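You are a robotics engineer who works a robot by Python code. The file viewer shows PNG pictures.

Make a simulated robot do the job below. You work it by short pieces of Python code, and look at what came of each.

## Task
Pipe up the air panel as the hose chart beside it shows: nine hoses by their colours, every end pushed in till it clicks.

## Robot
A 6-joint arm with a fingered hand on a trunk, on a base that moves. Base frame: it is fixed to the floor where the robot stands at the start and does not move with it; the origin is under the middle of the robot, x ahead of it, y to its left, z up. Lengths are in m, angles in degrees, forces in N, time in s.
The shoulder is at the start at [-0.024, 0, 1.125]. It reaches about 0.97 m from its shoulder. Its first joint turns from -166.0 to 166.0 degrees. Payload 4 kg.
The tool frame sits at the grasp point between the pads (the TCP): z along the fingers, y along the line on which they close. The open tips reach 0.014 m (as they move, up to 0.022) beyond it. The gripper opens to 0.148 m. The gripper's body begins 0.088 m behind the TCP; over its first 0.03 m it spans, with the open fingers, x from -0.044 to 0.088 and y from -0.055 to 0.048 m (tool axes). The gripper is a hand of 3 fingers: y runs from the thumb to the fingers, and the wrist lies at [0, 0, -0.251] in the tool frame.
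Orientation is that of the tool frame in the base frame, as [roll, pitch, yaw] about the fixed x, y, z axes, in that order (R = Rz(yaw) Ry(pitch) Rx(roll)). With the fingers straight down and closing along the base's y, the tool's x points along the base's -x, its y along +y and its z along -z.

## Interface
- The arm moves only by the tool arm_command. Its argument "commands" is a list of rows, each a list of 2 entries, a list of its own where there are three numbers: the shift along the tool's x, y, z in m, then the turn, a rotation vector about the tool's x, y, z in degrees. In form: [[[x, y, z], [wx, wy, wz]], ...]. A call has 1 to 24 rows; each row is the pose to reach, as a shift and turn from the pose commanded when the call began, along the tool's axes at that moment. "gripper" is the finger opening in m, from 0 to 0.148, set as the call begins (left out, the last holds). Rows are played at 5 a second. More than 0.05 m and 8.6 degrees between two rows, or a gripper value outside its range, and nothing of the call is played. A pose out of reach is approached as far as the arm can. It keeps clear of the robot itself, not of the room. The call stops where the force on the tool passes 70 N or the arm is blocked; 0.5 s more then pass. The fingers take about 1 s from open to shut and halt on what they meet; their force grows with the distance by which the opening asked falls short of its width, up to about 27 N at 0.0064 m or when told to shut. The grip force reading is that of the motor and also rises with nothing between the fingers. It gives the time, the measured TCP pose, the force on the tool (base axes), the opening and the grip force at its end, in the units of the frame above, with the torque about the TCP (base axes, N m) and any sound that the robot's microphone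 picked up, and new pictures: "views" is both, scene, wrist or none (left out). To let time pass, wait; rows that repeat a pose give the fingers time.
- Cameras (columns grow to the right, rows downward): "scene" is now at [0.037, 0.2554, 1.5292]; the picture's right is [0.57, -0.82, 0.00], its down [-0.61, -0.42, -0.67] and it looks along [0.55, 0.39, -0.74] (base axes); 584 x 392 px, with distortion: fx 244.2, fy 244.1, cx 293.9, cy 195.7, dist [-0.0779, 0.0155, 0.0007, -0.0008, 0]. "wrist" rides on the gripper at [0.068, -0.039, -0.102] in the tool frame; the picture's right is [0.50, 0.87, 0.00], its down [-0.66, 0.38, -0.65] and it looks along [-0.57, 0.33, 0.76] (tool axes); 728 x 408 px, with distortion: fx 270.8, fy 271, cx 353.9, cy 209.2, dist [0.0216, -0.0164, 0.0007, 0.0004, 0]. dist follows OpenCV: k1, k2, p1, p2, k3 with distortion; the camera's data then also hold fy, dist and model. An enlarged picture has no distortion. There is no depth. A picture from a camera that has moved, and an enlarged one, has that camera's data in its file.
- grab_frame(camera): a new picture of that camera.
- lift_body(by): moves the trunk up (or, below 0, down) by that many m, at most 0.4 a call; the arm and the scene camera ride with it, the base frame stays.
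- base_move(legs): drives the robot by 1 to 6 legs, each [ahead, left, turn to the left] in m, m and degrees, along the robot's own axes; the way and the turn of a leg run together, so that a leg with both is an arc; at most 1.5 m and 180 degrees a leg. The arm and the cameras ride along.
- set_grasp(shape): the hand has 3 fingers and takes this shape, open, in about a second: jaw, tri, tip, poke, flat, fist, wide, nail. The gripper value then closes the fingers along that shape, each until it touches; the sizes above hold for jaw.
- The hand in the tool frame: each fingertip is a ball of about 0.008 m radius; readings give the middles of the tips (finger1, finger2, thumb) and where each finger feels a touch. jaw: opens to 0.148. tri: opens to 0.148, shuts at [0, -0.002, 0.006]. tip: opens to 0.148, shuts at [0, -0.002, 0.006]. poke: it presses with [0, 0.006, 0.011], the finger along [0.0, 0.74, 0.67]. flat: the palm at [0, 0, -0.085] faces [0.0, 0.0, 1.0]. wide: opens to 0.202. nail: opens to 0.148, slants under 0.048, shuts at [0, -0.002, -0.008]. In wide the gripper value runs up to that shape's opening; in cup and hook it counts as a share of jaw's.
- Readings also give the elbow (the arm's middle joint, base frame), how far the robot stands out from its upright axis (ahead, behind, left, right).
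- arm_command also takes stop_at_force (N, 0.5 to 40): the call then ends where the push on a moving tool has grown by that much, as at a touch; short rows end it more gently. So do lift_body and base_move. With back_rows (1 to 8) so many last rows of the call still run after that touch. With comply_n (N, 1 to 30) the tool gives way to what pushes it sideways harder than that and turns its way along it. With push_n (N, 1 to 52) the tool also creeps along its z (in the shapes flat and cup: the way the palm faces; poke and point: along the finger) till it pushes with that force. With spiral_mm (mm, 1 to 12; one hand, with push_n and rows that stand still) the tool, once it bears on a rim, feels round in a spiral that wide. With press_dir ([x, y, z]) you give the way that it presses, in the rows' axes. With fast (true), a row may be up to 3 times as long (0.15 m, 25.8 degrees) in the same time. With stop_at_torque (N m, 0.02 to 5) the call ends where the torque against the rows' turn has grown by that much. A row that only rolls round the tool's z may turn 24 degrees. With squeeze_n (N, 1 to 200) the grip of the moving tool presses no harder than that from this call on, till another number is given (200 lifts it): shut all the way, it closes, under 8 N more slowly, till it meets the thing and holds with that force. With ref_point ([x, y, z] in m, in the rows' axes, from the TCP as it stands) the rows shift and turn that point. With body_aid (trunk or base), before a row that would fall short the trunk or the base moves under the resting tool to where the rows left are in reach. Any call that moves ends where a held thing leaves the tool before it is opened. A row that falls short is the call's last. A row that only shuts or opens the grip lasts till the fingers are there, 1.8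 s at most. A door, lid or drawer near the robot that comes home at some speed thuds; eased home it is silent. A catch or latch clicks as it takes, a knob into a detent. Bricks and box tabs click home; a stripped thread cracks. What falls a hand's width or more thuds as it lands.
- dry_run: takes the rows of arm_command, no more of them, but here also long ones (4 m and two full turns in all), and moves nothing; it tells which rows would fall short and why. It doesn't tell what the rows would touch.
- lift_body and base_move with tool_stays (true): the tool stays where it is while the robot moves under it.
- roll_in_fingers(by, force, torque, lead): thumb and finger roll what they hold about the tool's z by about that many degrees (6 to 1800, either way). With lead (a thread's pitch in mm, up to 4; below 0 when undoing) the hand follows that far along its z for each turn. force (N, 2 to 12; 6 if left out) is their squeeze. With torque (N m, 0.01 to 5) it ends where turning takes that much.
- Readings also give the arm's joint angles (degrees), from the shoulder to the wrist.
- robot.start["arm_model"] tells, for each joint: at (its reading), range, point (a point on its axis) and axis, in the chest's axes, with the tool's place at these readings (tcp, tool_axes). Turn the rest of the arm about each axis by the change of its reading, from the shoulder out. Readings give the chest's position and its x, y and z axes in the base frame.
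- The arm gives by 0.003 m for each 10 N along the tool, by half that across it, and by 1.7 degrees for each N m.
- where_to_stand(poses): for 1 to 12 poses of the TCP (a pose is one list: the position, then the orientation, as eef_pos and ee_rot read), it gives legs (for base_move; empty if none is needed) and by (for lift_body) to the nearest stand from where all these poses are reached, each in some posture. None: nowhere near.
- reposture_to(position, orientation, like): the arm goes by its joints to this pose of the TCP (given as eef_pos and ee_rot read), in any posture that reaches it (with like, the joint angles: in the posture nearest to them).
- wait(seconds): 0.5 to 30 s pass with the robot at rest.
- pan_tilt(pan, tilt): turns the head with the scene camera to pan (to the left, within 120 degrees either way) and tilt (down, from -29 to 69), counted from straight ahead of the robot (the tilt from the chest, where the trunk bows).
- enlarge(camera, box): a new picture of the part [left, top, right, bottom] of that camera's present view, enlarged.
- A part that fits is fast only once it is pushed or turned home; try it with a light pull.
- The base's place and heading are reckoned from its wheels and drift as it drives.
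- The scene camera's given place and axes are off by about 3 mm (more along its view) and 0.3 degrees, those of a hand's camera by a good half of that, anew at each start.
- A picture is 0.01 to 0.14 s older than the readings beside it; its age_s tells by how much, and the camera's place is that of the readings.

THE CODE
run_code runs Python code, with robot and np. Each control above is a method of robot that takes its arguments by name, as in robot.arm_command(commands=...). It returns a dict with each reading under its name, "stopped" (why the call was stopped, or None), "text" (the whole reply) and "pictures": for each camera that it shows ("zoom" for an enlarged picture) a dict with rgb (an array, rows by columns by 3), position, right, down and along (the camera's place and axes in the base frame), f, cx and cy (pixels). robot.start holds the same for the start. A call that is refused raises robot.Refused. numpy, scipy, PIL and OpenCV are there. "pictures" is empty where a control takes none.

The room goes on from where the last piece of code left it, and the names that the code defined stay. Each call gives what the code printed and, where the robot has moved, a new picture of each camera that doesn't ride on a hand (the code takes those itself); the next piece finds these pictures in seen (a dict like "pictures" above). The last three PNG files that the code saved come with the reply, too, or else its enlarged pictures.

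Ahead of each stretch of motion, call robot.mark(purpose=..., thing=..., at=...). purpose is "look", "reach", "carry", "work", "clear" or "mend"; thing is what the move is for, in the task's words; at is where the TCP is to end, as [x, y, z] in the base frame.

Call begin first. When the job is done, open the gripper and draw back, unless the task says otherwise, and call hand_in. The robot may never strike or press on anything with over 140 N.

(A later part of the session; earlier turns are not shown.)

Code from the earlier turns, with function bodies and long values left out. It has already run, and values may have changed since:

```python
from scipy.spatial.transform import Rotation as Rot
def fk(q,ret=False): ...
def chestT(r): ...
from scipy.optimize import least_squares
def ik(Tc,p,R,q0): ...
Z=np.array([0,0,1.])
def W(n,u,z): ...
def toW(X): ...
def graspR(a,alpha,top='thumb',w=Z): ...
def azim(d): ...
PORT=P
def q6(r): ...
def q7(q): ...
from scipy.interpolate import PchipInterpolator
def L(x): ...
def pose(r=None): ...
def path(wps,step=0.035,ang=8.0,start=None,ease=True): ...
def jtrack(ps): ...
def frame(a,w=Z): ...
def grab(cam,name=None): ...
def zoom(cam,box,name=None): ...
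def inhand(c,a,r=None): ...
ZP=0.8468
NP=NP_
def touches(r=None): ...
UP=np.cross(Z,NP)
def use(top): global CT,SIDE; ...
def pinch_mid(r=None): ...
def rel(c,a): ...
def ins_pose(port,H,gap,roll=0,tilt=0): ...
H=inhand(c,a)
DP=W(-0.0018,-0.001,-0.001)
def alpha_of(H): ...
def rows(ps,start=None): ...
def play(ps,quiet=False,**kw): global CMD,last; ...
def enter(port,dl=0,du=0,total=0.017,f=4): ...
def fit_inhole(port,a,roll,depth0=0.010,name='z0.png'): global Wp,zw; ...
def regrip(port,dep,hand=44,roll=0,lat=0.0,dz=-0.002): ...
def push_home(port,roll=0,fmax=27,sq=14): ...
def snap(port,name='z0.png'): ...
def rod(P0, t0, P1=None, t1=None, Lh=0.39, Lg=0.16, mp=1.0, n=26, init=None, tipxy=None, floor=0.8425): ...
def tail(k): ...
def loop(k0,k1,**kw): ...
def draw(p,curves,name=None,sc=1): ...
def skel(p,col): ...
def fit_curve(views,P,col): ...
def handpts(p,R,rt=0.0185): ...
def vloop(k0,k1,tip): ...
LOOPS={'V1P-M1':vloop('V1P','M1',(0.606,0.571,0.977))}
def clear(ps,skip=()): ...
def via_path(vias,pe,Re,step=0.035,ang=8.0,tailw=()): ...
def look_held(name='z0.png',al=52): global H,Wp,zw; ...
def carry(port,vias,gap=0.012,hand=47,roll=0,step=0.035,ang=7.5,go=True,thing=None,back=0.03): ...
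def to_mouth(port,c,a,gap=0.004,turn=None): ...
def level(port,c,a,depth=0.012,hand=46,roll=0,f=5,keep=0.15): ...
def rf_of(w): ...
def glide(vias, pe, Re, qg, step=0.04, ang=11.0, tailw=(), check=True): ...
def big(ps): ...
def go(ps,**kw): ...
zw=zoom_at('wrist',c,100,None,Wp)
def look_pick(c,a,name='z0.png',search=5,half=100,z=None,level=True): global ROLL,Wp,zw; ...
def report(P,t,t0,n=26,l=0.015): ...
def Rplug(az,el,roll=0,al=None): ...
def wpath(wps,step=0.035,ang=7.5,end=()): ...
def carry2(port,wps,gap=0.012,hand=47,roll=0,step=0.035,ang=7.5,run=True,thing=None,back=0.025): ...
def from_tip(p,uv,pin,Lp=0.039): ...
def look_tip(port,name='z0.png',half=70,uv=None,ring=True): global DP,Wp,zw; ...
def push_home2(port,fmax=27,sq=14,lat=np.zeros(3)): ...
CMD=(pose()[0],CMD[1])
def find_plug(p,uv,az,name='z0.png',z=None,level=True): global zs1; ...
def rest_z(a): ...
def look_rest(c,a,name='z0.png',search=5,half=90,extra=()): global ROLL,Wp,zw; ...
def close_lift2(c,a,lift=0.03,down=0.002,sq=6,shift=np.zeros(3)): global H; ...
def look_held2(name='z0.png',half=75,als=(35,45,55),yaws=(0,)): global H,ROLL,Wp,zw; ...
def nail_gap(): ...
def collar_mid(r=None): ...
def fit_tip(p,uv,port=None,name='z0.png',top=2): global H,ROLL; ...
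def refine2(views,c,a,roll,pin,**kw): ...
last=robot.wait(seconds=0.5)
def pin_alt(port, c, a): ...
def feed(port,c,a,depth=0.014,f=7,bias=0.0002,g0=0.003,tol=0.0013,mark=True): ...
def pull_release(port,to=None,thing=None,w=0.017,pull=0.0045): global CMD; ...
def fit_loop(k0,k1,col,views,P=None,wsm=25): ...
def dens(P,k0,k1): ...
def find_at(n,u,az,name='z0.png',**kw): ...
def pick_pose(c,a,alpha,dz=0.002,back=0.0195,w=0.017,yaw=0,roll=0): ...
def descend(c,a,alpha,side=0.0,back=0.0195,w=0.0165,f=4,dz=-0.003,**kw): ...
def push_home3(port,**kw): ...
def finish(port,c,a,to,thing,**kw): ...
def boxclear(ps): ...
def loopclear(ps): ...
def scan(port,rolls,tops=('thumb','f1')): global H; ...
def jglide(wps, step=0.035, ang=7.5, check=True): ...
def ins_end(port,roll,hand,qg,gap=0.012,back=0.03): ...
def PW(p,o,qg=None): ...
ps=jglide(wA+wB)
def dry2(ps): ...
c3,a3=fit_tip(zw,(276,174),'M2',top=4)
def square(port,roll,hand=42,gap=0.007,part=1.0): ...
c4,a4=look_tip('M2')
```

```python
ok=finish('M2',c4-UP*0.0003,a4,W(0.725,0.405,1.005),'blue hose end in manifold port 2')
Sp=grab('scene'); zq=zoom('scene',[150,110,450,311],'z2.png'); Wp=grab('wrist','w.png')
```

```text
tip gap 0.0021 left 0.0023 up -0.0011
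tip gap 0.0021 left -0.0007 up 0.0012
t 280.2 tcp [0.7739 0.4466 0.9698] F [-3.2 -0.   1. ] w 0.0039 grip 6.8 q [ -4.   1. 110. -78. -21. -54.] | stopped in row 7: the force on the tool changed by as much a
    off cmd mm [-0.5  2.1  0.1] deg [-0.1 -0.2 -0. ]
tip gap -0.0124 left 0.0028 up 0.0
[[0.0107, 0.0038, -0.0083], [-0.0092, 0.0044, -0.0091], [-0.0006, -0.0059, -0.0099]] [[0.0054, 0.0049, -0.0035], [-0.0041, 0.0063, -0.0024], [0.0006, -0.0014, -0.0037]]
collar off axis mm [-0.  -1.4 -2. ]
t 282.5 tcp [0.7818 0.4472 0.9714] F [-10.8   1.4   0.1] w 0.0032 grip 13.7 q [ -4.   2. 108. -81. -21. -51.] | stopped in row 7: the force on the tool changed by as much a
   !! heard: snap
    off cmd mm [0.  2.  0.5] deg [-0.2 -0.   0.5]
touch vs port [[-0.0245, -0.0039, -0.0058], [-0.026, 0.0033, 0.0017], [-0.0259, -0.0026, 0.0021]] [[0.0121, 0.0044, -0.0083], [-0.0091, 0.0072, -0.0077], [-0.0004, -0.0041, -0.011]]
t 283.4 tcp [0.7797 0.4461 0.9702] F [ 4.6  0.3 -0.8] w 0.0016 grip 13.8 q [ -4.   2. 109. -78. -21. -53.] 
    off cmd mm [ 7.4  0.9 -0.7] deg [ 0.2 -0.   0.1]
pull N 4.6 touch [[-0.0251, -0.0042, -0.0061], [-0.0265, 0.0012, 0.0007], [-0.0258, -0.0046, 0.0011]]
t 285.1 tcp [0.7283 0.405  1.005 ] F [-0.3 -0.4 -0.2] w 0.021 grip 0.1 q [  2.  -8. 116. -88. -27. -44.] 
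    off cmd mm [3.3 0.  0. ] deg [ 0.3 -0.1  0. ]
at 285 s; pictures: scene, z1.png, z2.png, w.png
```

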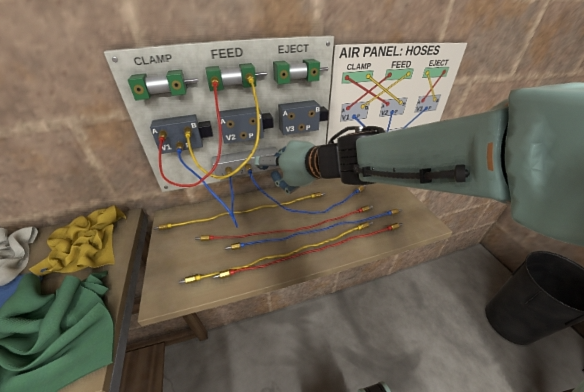

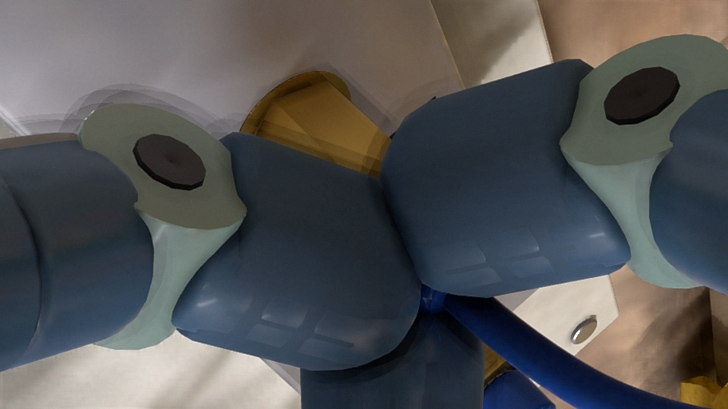

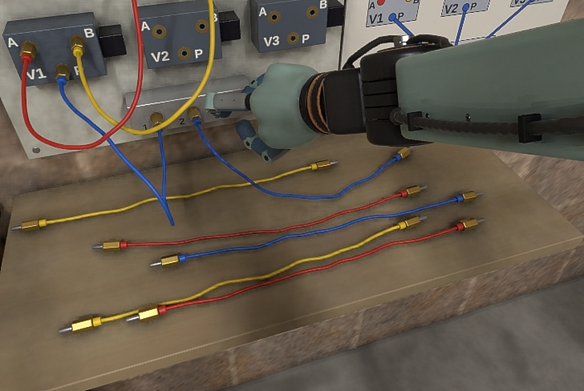

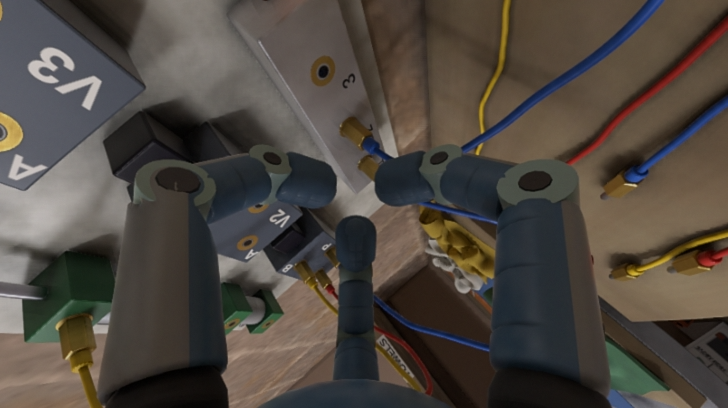

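```python
c,a=find_plug(zq,(404,152),-55,'z0.png')
pg,Rg,mid=pick_pose(c,a,53)
ps=jglide([(W(0.715,0.30,1.0),graspR(azim(-15),30,CT),[5,-5,110,-70,15,-90]),(pg+Z*0.085-a*0.01,Rg,[5,20,85,-45,50,-100]),(pg+Z*0.03,Rg,None)]); dry2(ps)
```

```text
plug [0.7599 0.1209 0.8468] az -66.9 el 0.0 roll 37.0 n 133 med 0.5 score 76.0
  wp [0.715 0.3   1.   ] [ -8. -11. 120. -91.  21. -79.] 0.0
  wp [0.753 0.138 0.932] [   4.   15.   81.  -38.   58. -100.] 0.0
  wp [0.757 0.128 0.877] [  5.  19.  85. -41.  52. -95.] 0.0
rows 23 j5 [-24.0, -19.0, -13.0, -8.0, -3.0, 1.0, 6.0, 11.0, 15.0, 20.0, 24.0, 29.0, 33.0, 38.0, 43.0, 48.0, 51.0, 55.0, 57.0, 58.0, 57.0, 54.0, 52.0] box 0.035 {'V1P-M1': 0.083, 'V1B-FR': 0.046, 'V1A-FL': 0.082}
every row is in reach
at 285 s; pictures: scene, z0.png
```

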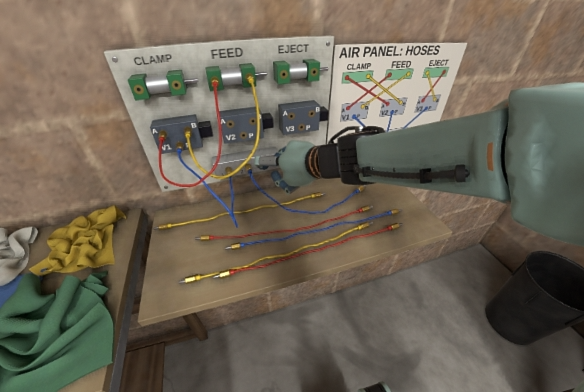

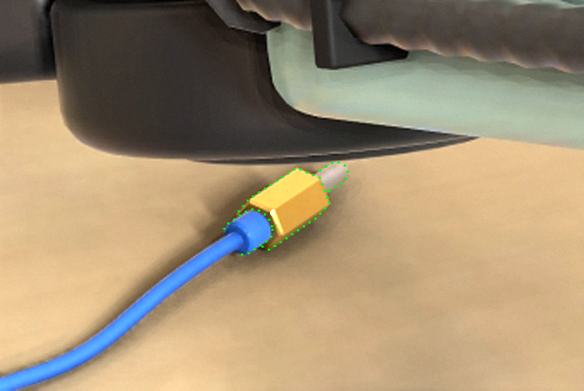

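```python
robot.mark(purpose='reach',thing='blue hose, second end',at=L(pg))
go(ps,gripper=0.017)
c1,a1=look_rest(c,a)
```

```text
t 290.1 tcp [0.7575 0.1299 0.8788] F [-0.4 -0.3 -0.5] w 0.0162 grip 0.0 q [  5.  19.  84. -41.  53. -96.] 
    off cmd mm [0.8 1.5 1.4] deg [ 0.   0.2 -0.3]
plug [0.7574 0.1234 0.8474] az -66.4 el -0.4 roll -17.0 score 125.0
tips C,A,B (along,side,up) mm [[1.7, 2.5, 47.1], [-17.5, -11.2, 32.8], [-16.8, 17.1, 34.1]] alpha 52.8
touch [None, None, None]
at 290 s; pictures: scene, w.png, z0.png
```

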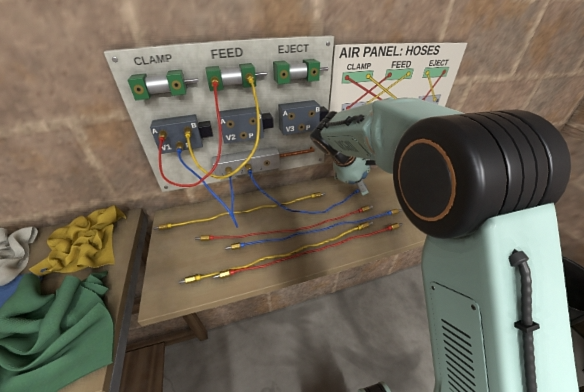

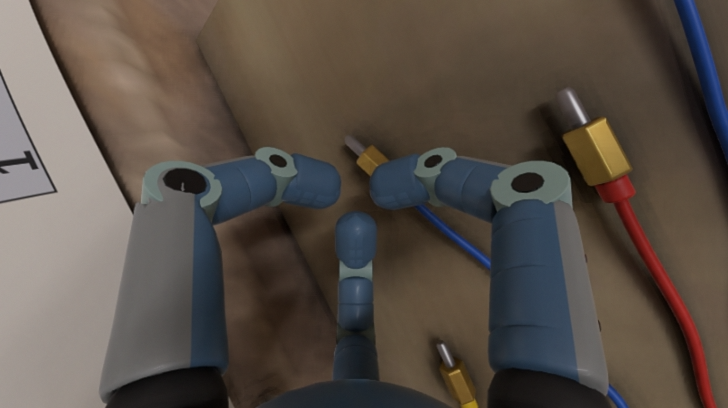

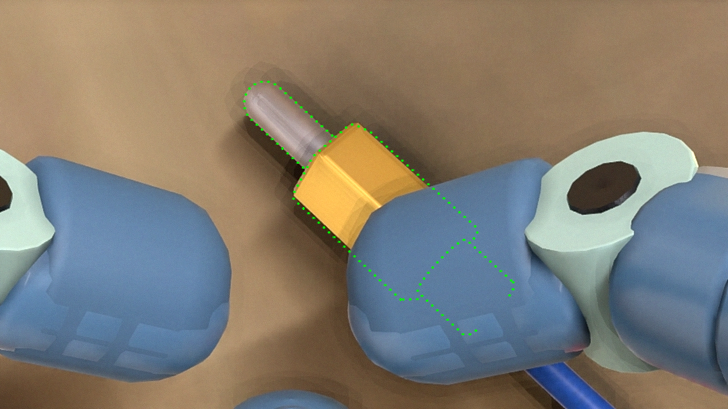

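```python
def grab_plug(c,a,alpha=53,yaw=0,back=0.019,z=None,sq=7,sq2=9,down=0.002):
    global H
    descend(c,a,alpha,yaw=yaw,back=back)
    c,a=look_pick(c,a,search=4,name='z1.png',z=c[2] if z is None else z,level=abs(a[2])<0.03)
    A=frame(a); m=np.array([(pinch_mid()-c)@v for v in A])
    if not(-0.0215<m[0]<-0.0172 and abs(m[1])<0.003 and m[2]<0.0062): print('not closing',m); return c,a,False
    p_,R_=CMD; play([(p_-Z*down,R_)]*3,gripper=0.0,squeeze_n=sq); rel(c,a); H=inhand(c,a); p_,R_=CMD
    play([(p_+Z*d,R_) for d in (0.005,0.013,0.023,0.032)],squeeze_n=sq2); print(last['fingertips'],last.get('touch'),nail_gap())
    c,a=look_held2(); return c,a,True
c2,a2,ok=grab_plug(c1,a1)
```

```text
t 292.2 tcp [0.7528 0.1315 0.8499] F [-0.2  0.   1.4] w 0.0161 grip 0.1 q [  5.  20.  88. -42.  48. -93.] | stopped in row 7: the force on the tool changed by as much a
    off cmd mm [-1.   1.8  0. ] deg [0.1 0.1 0.2]
tips C,A,B (along,side,up) mm [[-1.3, -1.1, 18.1], [-20.3, -15.0, 3.9], [-20.2, 13.3, 5.3]] alpha 53.1
touch [None, [-31.9, -33.0, -6.4], [-32.5, 31.8, -6.5]]
plug [0.7606 0.1248 0.8474] az -67.4 el 0.0 roll 12.0 n 194 med 0.43 score 116.0
tips C,A,B (along,side,up) mm [[-1.1, -4.6, 18.1], [-20.0, -18.9, 4.0], [-20.3, 9.4, 5.4]] alpha 53.5
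touch [None, [-31.3, -37.0, -6.3], [-33.0, 27.8, -6.3]]
not closing [-0.0201 -0.0047  0.0047]
at 292 s; pictures: scene, w.png, z1.png
```

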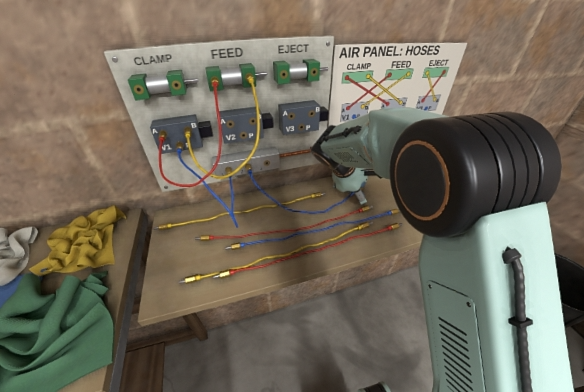

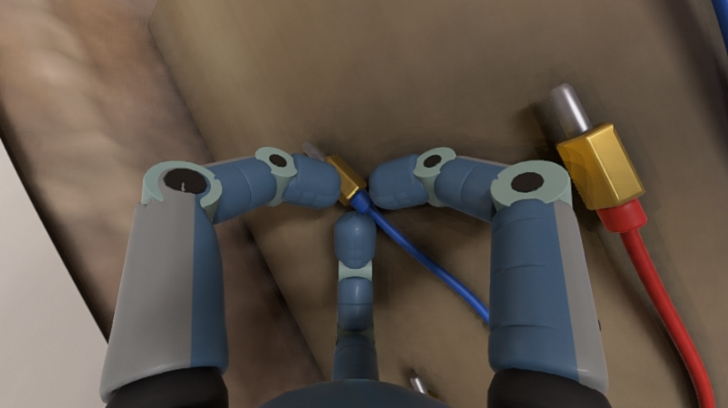

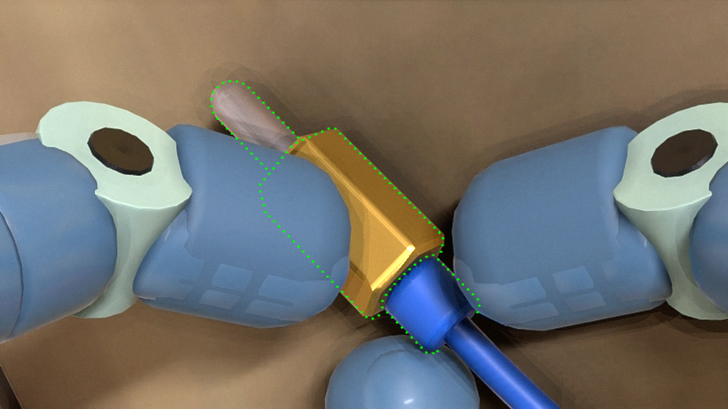

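```python
def recentre_close(c,a,back=0.019,sq=7,sq2=9,down=0.002):
    global H
    A=frame(a); m=np.array([(pinch_mid()-c)@v for v in A]); d=-A[1]*m[1]+A[0]*(-back-m[0]); p_,R_=CMD
    play([(p_+d*0.7+Z*0.0015,R_),(p_+d,R_)],quiet=True); rel(c,a); p_,R_=CMD
    play([(p_-Z*down,R_)]*3,gripper=0.0,squeeze_n=sq); rel(c,a); H=inhand(c,a); p_,R_=CMD
    play([(p_+Z*d,R_) for d in (0.005,0.013,0.023,0.032)],squeeze_n=sq2); print(last['fingertips'],last.get('touch'),nail_gap())
    return look_held2()
c2,a2=recentre_close(c2,a2)
```

```text
tips C,A,B (along,side,up) mm [[0.3, 1.2, 17.2], [-19.9, -13.6, 2.5], [-19.2, 15.8, 2.9]] alpha 53.4
touch [None, [-29.9, -32.3, -6.7], None]
t 294.1 tcp [0.7592 0.1319 0.8484] F [-0.7  0.5  3.5] w 0.0084 grip 7.6 q [  5.  21.  86. -42.  49. -93.] 
    off cmd mm [0.6 1.5 0.5] deg [0.  0.  0.2]
tips C,A,B (along,side,up) mm [[-4.7, 0.9, 14.4], [-15.9, -11.2, 3.3], [-16.0, 9.9, 5.7]] alpha 53.4
touch [[-5.4, -0.9, 6.0], [-10.9, -6.3, -0.4], [-13.3, 3.7, -0.9]]
t 295.4 tcp [0.7592 0.1312 0.8762] F [ 0.1  0.7 -0.1] w 0.0066 grip 9.7 q [  5.  19.  84. -40.  52. -96.] 
    off cmd mm [ 0.6  0.8 -3.7] deg [ 0.1 -0.1  0.2]
[[0.0121, 0.0053, -0.008], [-0.0097, 0.0055, -0.0085], [0.0001, -0.0087, -0.0093]] [[0.0063, 0.0055, -0.0025], [-0.0039, 0.0066, -0.0012], [0.004, -0.0034, -0.003]] 0.010341179816636011
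plug [0.7639 0.1238 0.872 ] az -63.8 el -11.8 roll 12.0 n 122 med 0.43 score 84.0 pin along -15.0 off 2.0 
plug [0.7639 0.1238 0.872 ] az -63.7 el -11.8 roll 13.0 n 121 med 0.43 score 83.0 pin along -14.9 off 1.9 
tips C,A,B (along,side,up) mm [[-10.6, -1.0, 15.0], [-19.4, -12.7, 3.7], [-19.0, 9.1, 3.9]] alpha 41.7
touch [[-9.6, -5.0, 6.9], [-15.2, -7.0, -0.1], [-14.5, 3.2, -1.8]]
at 295 s; pictures: scene, w.png, z0.png
```

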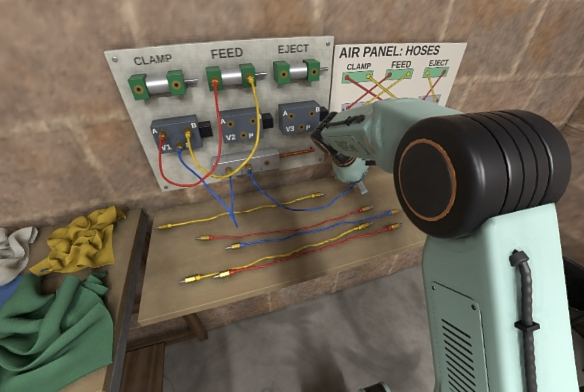

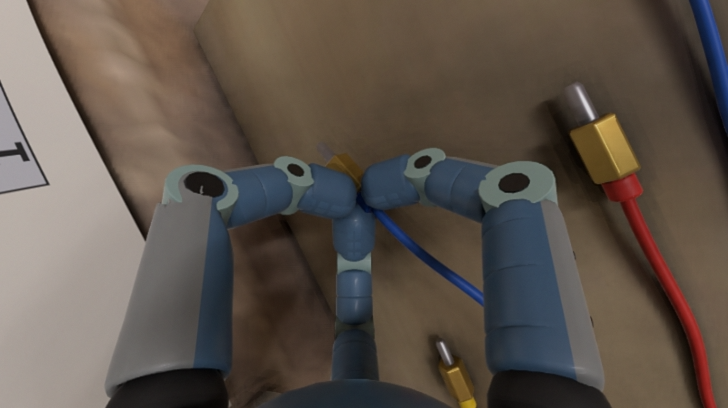

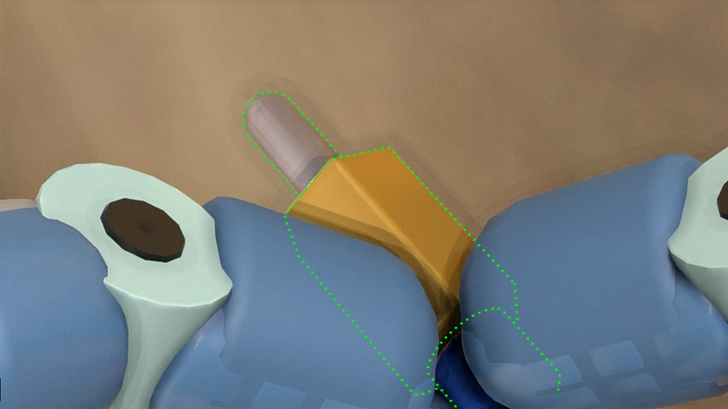

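```python
E=ins_end('V2P',75,40,[6,5,104,-73,-55,-49],back=0.028)
wps=[PW((0.735,0.17,0.95),(-50,0),[0,5,95,-55,45,-95]),(W(0.685,0.385,1.045),E[0][1],[12,-5,115,-75,-60,-45])]+E
ps=jglide(wps); dry2(ps[-24:] if len(ps)>24 else ps); print([loopclear([x])['V1B-FR'] for x in ps]); print(boxclear([(E[1][0]+NP*0.029,E[1][1])]))
```

```text
wp [0.735 0.17  0.95 ] [ -0.   4. 101. -58.  42. -92.] 0.0
  wp [0.685 0.385 1.045] [ 15. -10. 124. -74. -56. -47.] 0.0
  wp [0.726 0.448 1.058] [  3.  -7. 117. -69. -44. -48.] 0.0
  wp [0.754 0.447 1.058] [  3.  -3. 112. -70. -44. -46.] 0.0
rows 21 j5 [51.0, 48.0, 45.0, 41.0, 35.0, 28.0, 19.0, 10.0, -0.0, -10.0, -20.0, -30.0, -38.0, -45.0, -51.0, -55.0, -56.0, -53.0, -46.0, -44.0, -44.0] box 0.028 {'V1P-M1': 0.067, 'V1B-FR': -0.004, 'V1A-FL': 0.038}
every row is in reach
[0.101, 0.081, 0.074, 0.078, 0.093, 0.112, 0.127, 0.138, 0.143, 0.132, 0.118, 0.105, 0.094, 0.082, 0.07, 0.057, 0.04, 0.012, -0.004, 0.007, 0.017]
-0.001
at 295 s; pictures: scene
```

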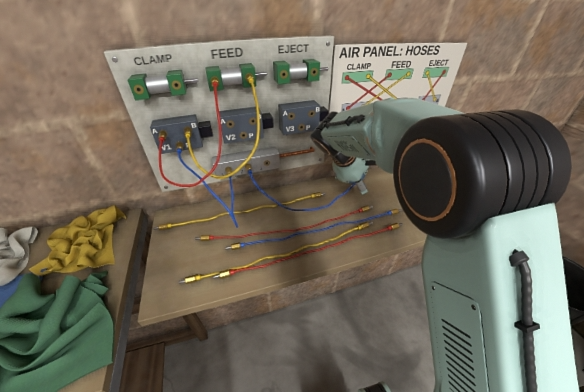

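```python
E=ins_end('V2P',75,39,[6,5,104,-73,-55,-49],back=0.016)
wps=[PW((0.735,0.17,0.95),(-50,0),[0,5,95,-55,45,-95]),(W(0.705,0.385,1.042),E[0][1],[12,-5,115,-75,-60,-45])]+E
ps=jglide(wps); t=robot.dry_run(commands=rows(ps))['text']; print(t.split('\n')[0])
if t.startswith('every'):
    robot.mark(purpose='carry',thing='blue hose, second end, to V2 P',at=L(ps[-1][0]+NP*0.028)); go(ps)
    print(last['fingertips'],last.get('touch'),nail_gap())
    c3,a3=look_tip('V2P'); pin_alt('V2P',c3,a3); Sp=grab('scene'); zoom('scene',[150,90,390,251],'z1.png');
```

```text
wp [0.735 0.17  0.95 ] [ -0.   4. 101. -58.  42. -92.] 0.0
  wp [0.705 0.385 1.042] [ 14.  -7. 121. -72. -54. -48.] 0.0
  wp [0.737 0.448 1.057] [  2.  -5. 116. -67. -43. -49.] 0.0
  wp [0.753 0.448 1.057] [  2.  -3. 113. -68. -43. -48.] 0.0
rows 20 j5 [51.0, 48.0, 45.0, 40.0, 35.0, 27.0, 18.0, 9.0, -2.0, -12.0, -22.0, -31.0, -39.0, -46.0, -51.0, -54.0, -54.0, -48.0, -43.0, -43.0] box 0.029 {'V1P-M1': 0.066, 'V1B-FR': 0.007, 'V1A-FL': 0.037}
every row is in reach
t 300.2 tcp [0.7542 0.4489 1.0566] F [ 0.4 -0.1 -0.3] w 0.0069 grip 8.5 q [  2.  -3. 113. -67. -43. -48.] 
    off cmd mm [ 0.7  1.  -0.8] deg [ 0.3  0.1 -0. ]
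[[0.0101, 0.006, -0.0077], [-0.0092, 0.0061, -0.0078], [0.0001, -0.0087, -0.0093]] [[0.0046, 0.0074, -0.0027], [-0.002, 0.008, -0.0024], [0.0016, -0.0037, -0.0022]] 0.006634003316248794
panel offset mm [-1.1  0.5  0.6] [('V2P', 72)] rms 0.02
plug [0.764  0.4514 1.0563] az 0.2 el 2.5 roll 3.0 n 80 med 0.35 score 63.0 pin along -16.9 off 0.8 tip gap 0.0108 left 0.0023 up -0.0017
plug [0.7639 0.4512 1.0563] az 0.3 el 2.5 roll 2.0 n 82 med 0.32 score 63.0 pin along -16.8 off 0.8 tip gap 0.011 left 0.0021 up -0.0018
tips C,A,B (along,side,up) mm [[-11.6, 0.0, 15.1], [-20.5, -9.1, 2.6], [-18.9, 10.1, 2.8]] alpha 39.2
touch [[-9.4, -1.6, 6.8], [-17.0, -3.9, -1.6], [-16.5, 2.7, -2.2]]
by touch: scale 1.0 tip gap 0.0108 left 0.0023 up -0.0017
at 301 s; pictures: scene, w.png, z0.png, z1.png
```

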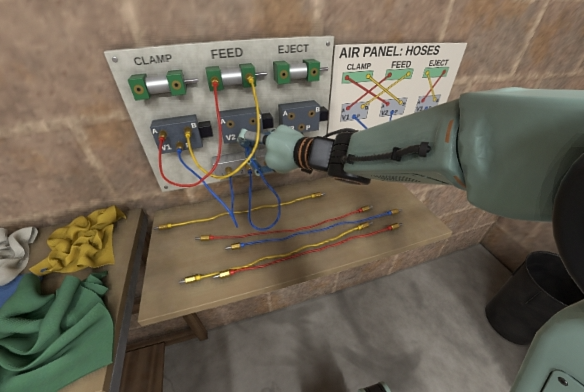

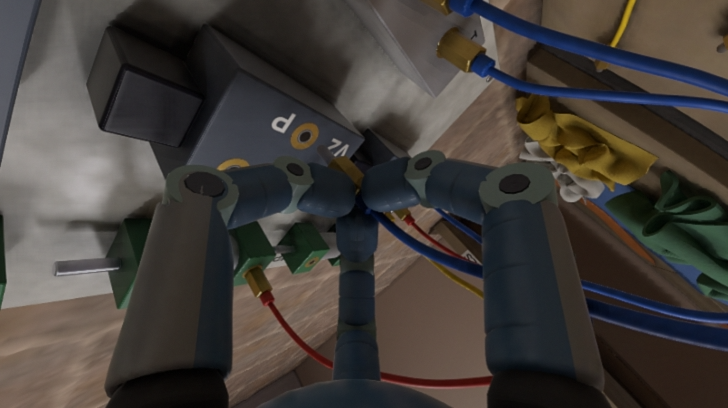

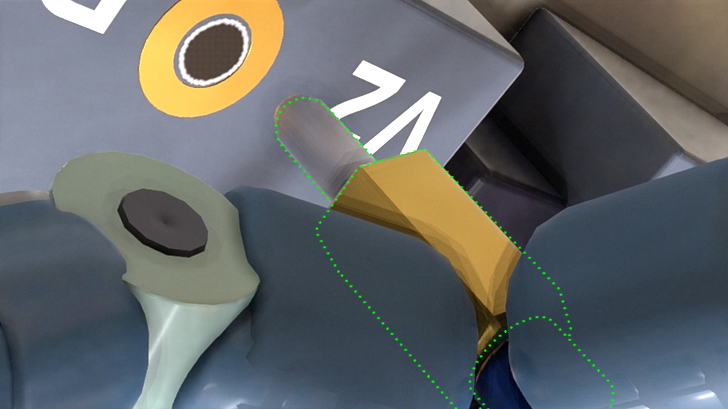

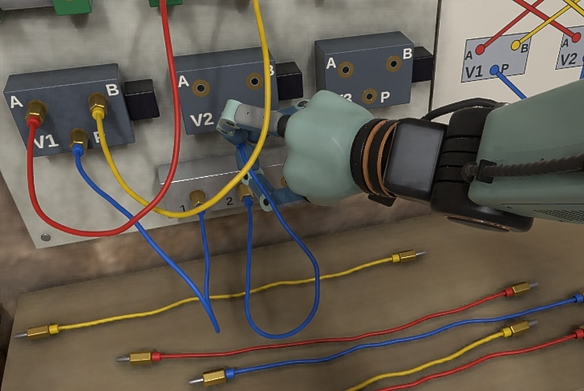

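```python
ok=finish('V2P',c3,a3,W(0.73,0.385,1.075),'blue hose end in V2 P')
Sp=grab('scene'); zq=zoom('scene',[150,90,390,251],'z2.png'); Wp=grab('wrist','w.png')
```

```text
tip gap 0.0032 left -0.0009 up -0.0028
tip gap 0.0025 left 0.0 up 0.0003
t 303.8 tcp [0.7716 0.446  1.0598] F [-2.9  0.4 -1. ] w 0.0076 grip 8.8 q [  2.  -1. 109. -69. -42. -46.] | stopped in row 7: the force on the tool changed by as much a
    off cmd mm [ 0.3 -0.4 -2.5] deg [ 0.4  0.1 -0.2]
tip gap -0.0066 left -0.0007 up 0.0015
[[0.0108, 0.0041, -0.0086], [-0.0097, 0.004, -0.0083], [0.0004, -0.0062, -0.0129]] [[0.0055, 0.0053, -0.004], [-0.0041, 0.0052, -0.0037], [-0.0003, -0.0024, -0.0045]]
shallow 0.006648542329972377
at 304 s; pictures: scene, z0.png, z2.png, w.png
```

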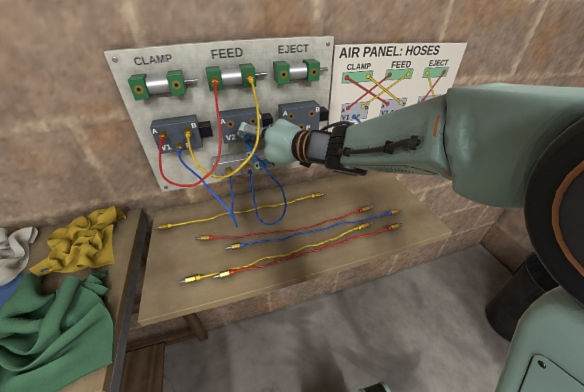

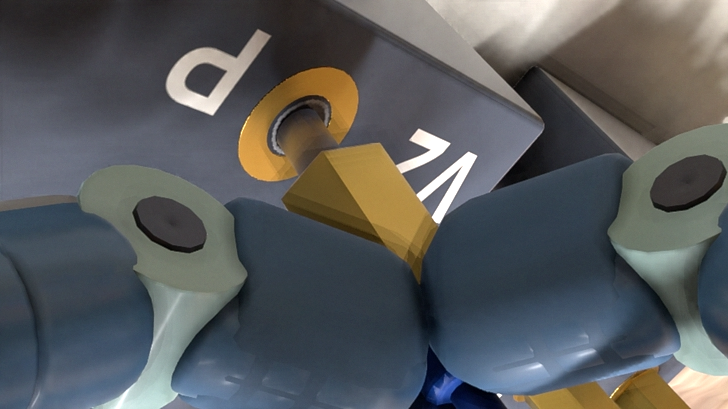

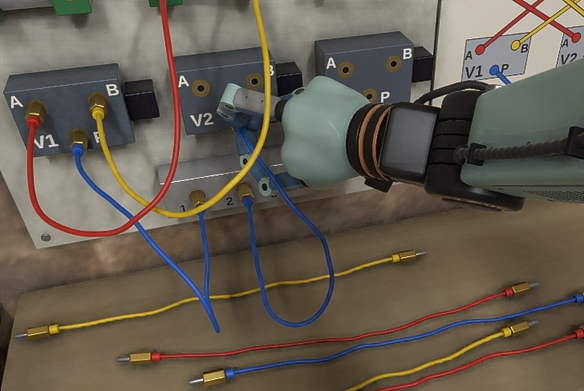

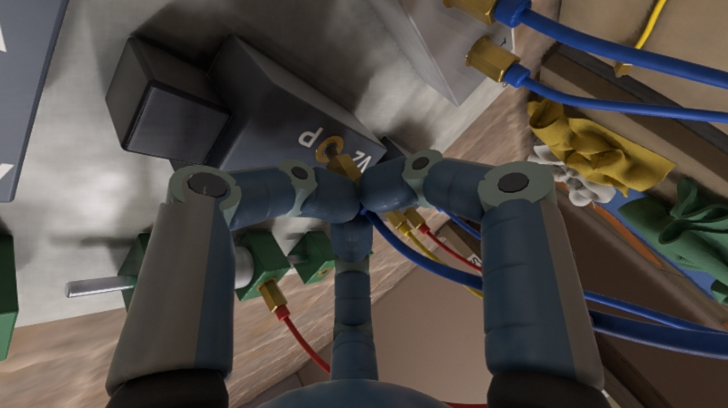

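```python
def push_home2(port,fmax=27,sq=14,lat=np.zeros(3),far=0.0201):
    X=PORT[port]+DP; p_,R_=CMD; f0=max(0,-(np.array(last['ft_force'])@NP))
    play([(p_+lat*min(1,d/0.005)+NP*d,R_) for d in np.arange(0.0015,far,0.003)],stop_at_force=float(fmax-f0),squeeze_n=sq); print('touch vs port',toW(np.array(touches())-X).round(4).tolist() if touches() else None, last['fingertips'])
    snap(port); return 'snap' in last['text'] or 'click' in last['text']
ok=push_home3('V2P',far=0.026); print(ok)
if ok: pull_release('V2P',to=W(0.73,0.385,1.075),thing='blue hose end in V2 P')
Sp=grab('scene'); zq=zoom('scene',[150,90,390,251],'z2.png'); Wp=grab('wrist','w.png')
```

```text
collar off axis mm [-0.  -3.2  0.3]
t 305.9 tcp [0.7814 0.4473 1.0586] F [-3.7  0.3 -2.4] w 0.0073 grip 13.9 q [  2.   1. 107. -69. -42. -45.] | stopped in row 8: the force on the tool changed by as much a
   !! heard: snap
    off cmd mm [-0.  -0.8 -3.6] deg [ 0.3  0.2 -0. ]
touch vs port [[-0.0267, -0.0014, -0.0059], [-0.0257, 0.0014, 0.0026], [-0.0249, -0.0055, 0.0]] [[0.0122, 0.005, -0.0089], [-0.0099, 0.005, -0.0096], [-0.0004, -0.0057, -0.0128]]
True
t 306.9 tcp [0.7793 0.4487 1.0606] F [ 7.2 -1.6 -2.7] w 0.0054 grip 14.2 q [  2.   0. 108. -69. -42. -46.] 
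    off cmd mm [ 4.   0.5 -1.6] deg [ 0.3  0.1 -0.1]
pull N 7.2 touch [[-0.0266, 0.0, -0.0029], [-0.027, 0.002, 0.0048], [-0.0257, -0.0038, 0.0031]]
t 308.5 tcp [0.7298 0.3855 1.0739] F [-0.6  0.3 -1.1] w 0.0207 grip 0.0 q [ 13.  -6. 114. -76. -52. -41.] 
    off cmd mm [-0.2  0.5 -1.1] deg [ 0.3  0.1 -0. ]
at 308 s; pictures: scene, z1.png, z2.png, w.png
```

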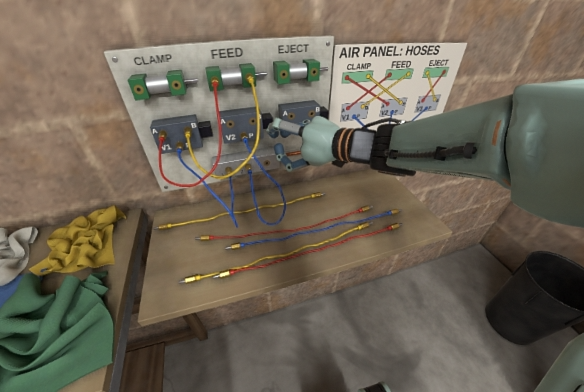

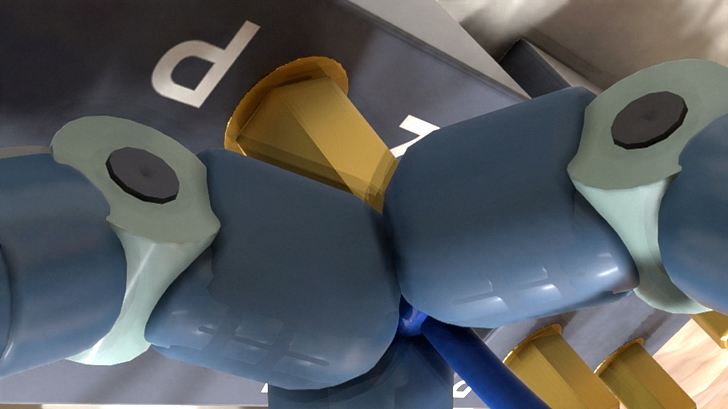

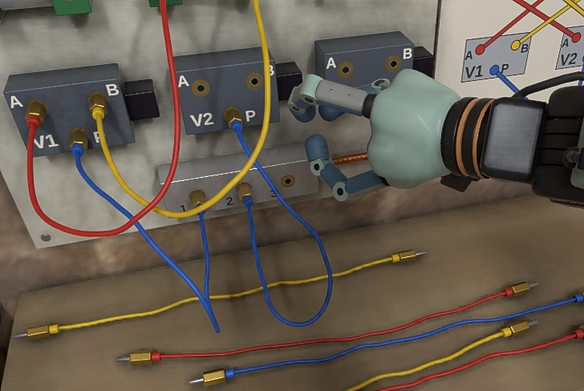

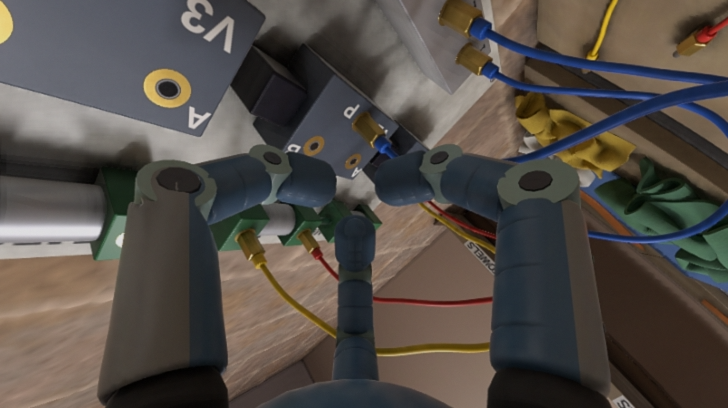

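```python
zq=zoom('scene',[180,110,340,245]); zw2=grab('wrist'); zw2['cam']='w'
P0=loop('V2P','M2',Lg=0.12); s=np.linspace(0,1,len(P0)); P0[:,1]-=0.05*np.sin(np.pi*s)**2*(1.3-s)
PB2=fit_loop('V2P','M2','blue',[zq,zw2],P=P0,wsm=12); print(PB2[::2].round(3))
LOOPS['V2P-M2']=dens(PB2,'V2P','M2')
draw(zq,[(PB2,(255,0,0))],'z0.png'); draw(zw2,[(PB2,(255,0,0))],'z1.png')
H0=(np.array([0.0005,-0.0062,0.0085]),np.array([0,-np.sin(np.radians(40)),np.cos(np.radians(40))]))
scan('V2A',(45,60,75,90,105,120,135),('thumb',)); scan('V2B',(45,60,75,90,105),('thumb',))
for yaw in (15,25,35,45):
    for al in (50,58):
        pg,Rg,mid=pick_pose(W(0.777,0.256,ZP),azim(-91),al,yaw=yaw); x=[(pg,Rg),(pg+Z*0.03,Rg)]; print('yel3',yaw,al,boxclear(x),loopclear(x))
```

```text
[[0.772 0.449 1.058]
 [0.742 0.443 1.05 ]
 [0.713 0.435 1.039]
 [0.684 0.426 1.029]
 [0.657 0.414 1.018]
 [0.64  0.403 0.995]
 [0.624 0.401 0.968]
 [0.621 0.414 0.94 ]
 [0.631 0.44  0.931]
 [0.653 0.455 0.945]
 [0.681 0.457 0.956]
 [0.711 0.456 0.966]
 [0.742 0.452 0.967]
 [0.772 0.449 0.97 ]]
V2A thumb 45 box 0.004 {'V1P-M1': 0.092, 'V1B-FR': -0.038, 'V1A-FL': -0.009, 'V2P-M2': -0.001} [  -8.   -3.   95.   56.   24. -193.] 0.0
V2A thumb 60 box -0.001 {'V1P-M1': 0.084, 'V1B-FR': -0.022, 'V1A-FL': -0.007, 'V2P-M2': -0.007} [ -4.  -2. 100. -92. -30. -34.] 0.0
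V2A thumb 75 box -0.001 {'V1P-M1': 0.073, 'V1B-FR': -0.009, 'V1A-FL': 0.004, 'V2P-M2': -0.002} [ -1.  -0. 104. -71. -40. -43.] 0.0
V2A thumb 90 box -0.001 {'V1P-M1': 0.065, 'V1B-FR': -0.007, 'V1A-FL': 0.014, 'V2P-M2': 0.0} [ -0.   2. 108. -56. -50. -46.] 0.0
V2A thumb 105 box -0.001 {'V1P-M1': 0.06, 'V1B-FR': -0.013, 'V1A-FL': 0.024, 'V2P-M2': 0.001} [ -1.   5. 111. -44. -61. -46.] 0.0
V2A thumb 120 box -0.001 {'V1P-M1': 0.055, 'V1B-FR': -0.006, 'V1A-FL': 0.033, 'V2P-M2': -0.019} [  -3.    9.  113. -213.   71.  137.] 0.0
V2A thumb 135 box -0.001 {'V1P-M1': 0.024, 'V1B-FR': 0.0, 'V1A-FL': 0.035, 'V2P-M2': -0.04} [  -7.   13.  114. -202.   80.  141.] 0.0
V2B thumb 45 box 0.005 {'V1P-M1': 0.123, 'V1B-FR': -0.011, 'V1A-FL': 0.033, 'V2P-M2': 0.03} [   0.   -3.   96.   63.   31. -202.] 0.0
V2B thumb 60 box 0.006 {'V1P-M1': 0.114, 'V1B-FR': -0.008, 'V1A-FL': 0.044, 'V2P-M2': 0.021} [  4.  -2. 100. -93. -38. -34.] 0.0
V2B thumb 75 box 0.007 {'V1P-M1': 0.107, 'V1B-FR': -0.01, 'V1A-FL': 0.055, 'V2P-M2': 0.013} [  7.  -0. 104. -75. -47. -40.] 0.0
V2B thumb 90 box 0.007 {'V1P-M1': 0.096, 'V1B-FR': -0.001, 'V1A-FL': 0.064, 'V2P-M2': 0.002} [  7.   3. 107. -62. -56. -42.] 0.0
V2B thumb 105 box 0.007 {'V1P-M1': 0.086, 'V1B-FR': 0.011, 'V1A-FL': 0.073, 'V2P-M2': -0.007} [  6.   6. 111. -50. -65. -41.] 0.0
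yel3 15 50 0.002 {'V1P-M1': 0.056, 'V1B-FR': 0.036, 'V1A-FL': 0.056, 'V2P-M2': -0.036}
yel3 15 58 0.002 {'V1P-M1': 0.087, 'V1B-FR': 0.027, 'V1A-FL': 0.07, 'V2P-M2': -0.001}
yel3 25 50 0.016 {'V1P-M1': 0.065, 'V1B-FR': 0.02, 'V1A-FL': 0.052, 'V2P-M2': -0.03}
yel3 25 58 0.016 {'V1P-M1': 0.093, 'V1B-FR': 0.021, 'V1A-FL': 0.07, 'V2P-M2': 0.004}
yel3 35 50 0.02 {'V1P-M1': 0.078, 'V1B-FR': 0.01, 'V1A-FL': 0.057, 'V2P-M2': -0.019}
yel3 35 58 0.018 {'V1P-M1': 0.103, 'V1B-FR': 0.019, 'V1A-FL': 0.076, 'V2P-M2': 0.013}
yel3 45 50 0.017 {'V1P-M1': 0.095, 'V1B-FR': 0.015, 'V1A-FL': 0.072, 'V2P-M2': -0.007}
yel3 45 58 0.016 {'V1P-M1': 0.116, 'V1B-FR': 0.026, 'V1A-FL': 0.088, 'V2P-M2': 0.022}
at 308 s; pictures: z0.png, z1.png
```

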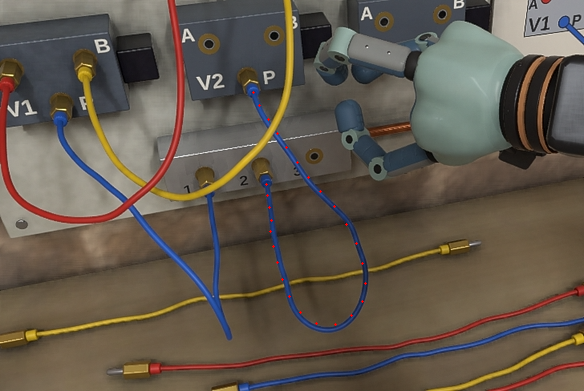

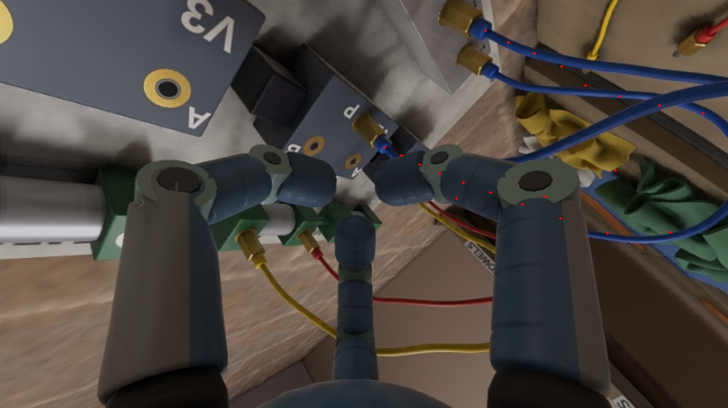

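```python
Sp=grab('scene'); c,a=find_at(0.675,0.150,-85,'z1.png')
pg,Rg,mid=pick_pose(c,a,53)
def dryok(ps):
    t=robot.dry_run(commands=rows(ps))['text'].split('\n')[0]; print(t); return t.startswith('every')
ps=jglide([(W(0.715,0.25,1.06),graspR(azim(-22),28,CT),[0,-8,110,-80,25,-80]),(pg+Z*0.085-a*0.005,Rg,[0,15,85,-45,65,-80]),(pg+Z*0.03,Rg,None)],ang=8.2,step=0.04)
if len(ps)<=24 and dryok(ps):
    robot.mark(purpose='reach',thing='red hose, first end',at=L(pg)); play(ps,gripper=0.017); c1,a1=look_pick(c,a)
```

```text
plug [0.675  0.1545 0.8468] az -86.7 el -0.0 roll 3.0 n 162 med 0.4 score 109.0
  wp [0.715 0.25  1.06 ] [ -4. -14. 113. -73.  24. -97.] 0.0
  wp [0.674 0.168 0.932] [ -1.  11.  88. -40.  71. -78.] 0.0
  wp [0.674 0.163 0.877] [ -0.  14.  93. -42.  65. -73.] 0.0
rows 31 j5 [-49.0, -43.0, -38.0, -32.0, -27.0, -21.0, -16.0, -11.0, -6.0, -1.0, 4.0, 9.0, 13.0, 18.0, 22.0, 26.0, 31.0, 36.0, 40.0, 45.0, 50.0, 55.0, 59.0, 63.0, 66.0, 68.0, 70.0, 71.0, 70.0, 67.0, 65.0] box 0.054 {'V1P-M1': 0.134, 'V1B-FR': 0.027, 'V1A-FL': 0.094, 'V2P-M2': 0.043}
at 308 s; pictures: z1.png
```

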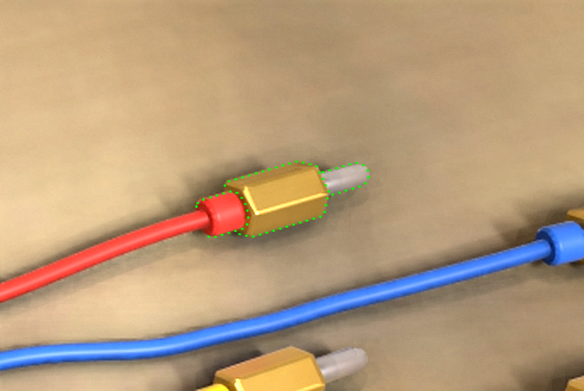

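```python
def jglide(wps,step=0.04,ang=8.0,check=True):
    Tc=chestT(last); p_,R_=CMD; q0,_=ik(Tc,p_,R_,q6(last)); Q=[q0]; Ps=[toW(p_)]; Rs=[R_]
    for p,R,qg in wps:
        q,e=ik(Tc,p,R,np.array(qg,float) if qg is not None else Q[-1]); Q.append(q); Ps.append(toW(p)); Rs.append(R)
        if check: print('  wp',toW(p).round(3),q.round(),round(e,4))
    c=[0]
    for i in range(len(wps)): c.append(c[-1]+max(np.linalg.norm(Ps[i+1]-Ps[i])/step,np.degrees(Rot.from_matrix(Rs[i+1]@Rs[i].T).magnitude())/ang,np.abs(Q[i+1]-Q[i]).max()/14,1e-3))
    fP=PchipInterpolator(c,np.array(Ps)); fQ=PchipInterpolator(c,np.array(Q))
    def at(x):
        q=fQ(x); p=W(*fP(x)); s=least_squares(lambda y:((Tc@fk(np.r_[y,q[3:]]))[:3,3]-p)*100,q[:3],xtol=1e-5); q=np.r_[s.x,q[3:]]; return p,(Tc@fk(q))[:3,:3],q
    xs=np.linspace(0,c[-1],50); D=[at(x) for x in xs]
    cum=np.r_[0,np.cumsum([max(np.linalg.norm(D[i+1][0]-D[i][0])/step,np.degrees(Rot.from_matrix(D[i+1][1]@D[i][1].T).magnitude())/ang,np.abs(D[i+1][2]-D[i][2]).max()/14,0.3*(xs[1]-xs[0])) for i in range(49)])]
    n=int(np.ceil(cum[-1]+1.2))
    while True:
        wt=np.ones(n); wt[0]=0.5; wt[-1]=0.35; wt[-2]=0.85; o=[at(x) for x in np.interp(np.cumsum(wt)/wt.sum()*cum[-1],cum,xs)]; ps=[(p,R) for p,R,q in o]; ps[-1]=(np.array(wps[-1][0]),wps[-1][1])
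        if not big(ps): break
        n+=1
    jglide.Q=np.array([x[2] for x in o])
    if check: print('rows',len(ps),'j5',jglide.Q[:,4].round().tolist(),'box',boxclear(ps),loopclear(ps))
    return ps
pg,Rg,mid=pick_pose(c,a,53,yaw=-4)
ps=jglide([(W(0.715,0.25,1.05),graspR(azim(-22),30,CT),[0,-8,110,-80,25,-80]),(pg+Z*0.075-a*0.005,Rg,[0,15,85,-45,65,-80]),(pg+Z*0.03,Rg,None)],ang=8.2,step=0.04)
if len(ps)<=24 and dryok(ps):
    robot.mark(purpose='reach',thing='red hose, first end',at=L(pg)); play(ps,gripper=0.017); c1,a1=look_pick(c,a)
```

```text
wp [0.715 0.25  1.05 ] [  -4.  -13.  113.  -68.   24. -101.] 0.0
  wp [0.674 0.168 0.922] [ -1.  13.  86. -39.  73. -75.] 0.0
  wp [0.674 0.163 0.877] [ -0.  15.  90. -41.  68. -71.] 0.0
rows 22 j5 [-49.0, -44.0, -39.0, -33.0, -27.0, -20.0, -13.0, -5.0, 3.0, 13.0, 23.0, 32.0, 40.0, 46.0, 52.0, 57.0, 62.0, 67.0, 70.0, 73.0, 70.0, 68.0] box 0.053 {'V1P-M1': 0.134, 'V1B-FR': 0.027, 'V1A-FL': 0.094, 'V2P-M2': 0.042}
every row is in reach
t 313.3 tcp [0.6748 0.1599 0.8773] F [-0.9  0.6  1. ] w 0.0166 grip 0.1 q [  0.  15.  90. -41.  68. -71.] 
    off cmd mm [ 0.7 -2.6 -0.1] deg [-0.1  0.1 -0.2]
plug [0.6745 0.1541 0.8468] az -86.7 el 0.0 roll -8.0 n 137 med 0.37 score 92.0
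tips C,A,B (along,side,up) mm [[2.9, 0.4, 46.8], [-18.0, -10.9, 32.4], [-15.9, 17.3, 31.8]] alpha 53.0
touch [None, None, None]
at 313 s; pictures: scene, w.png, z0.png
```

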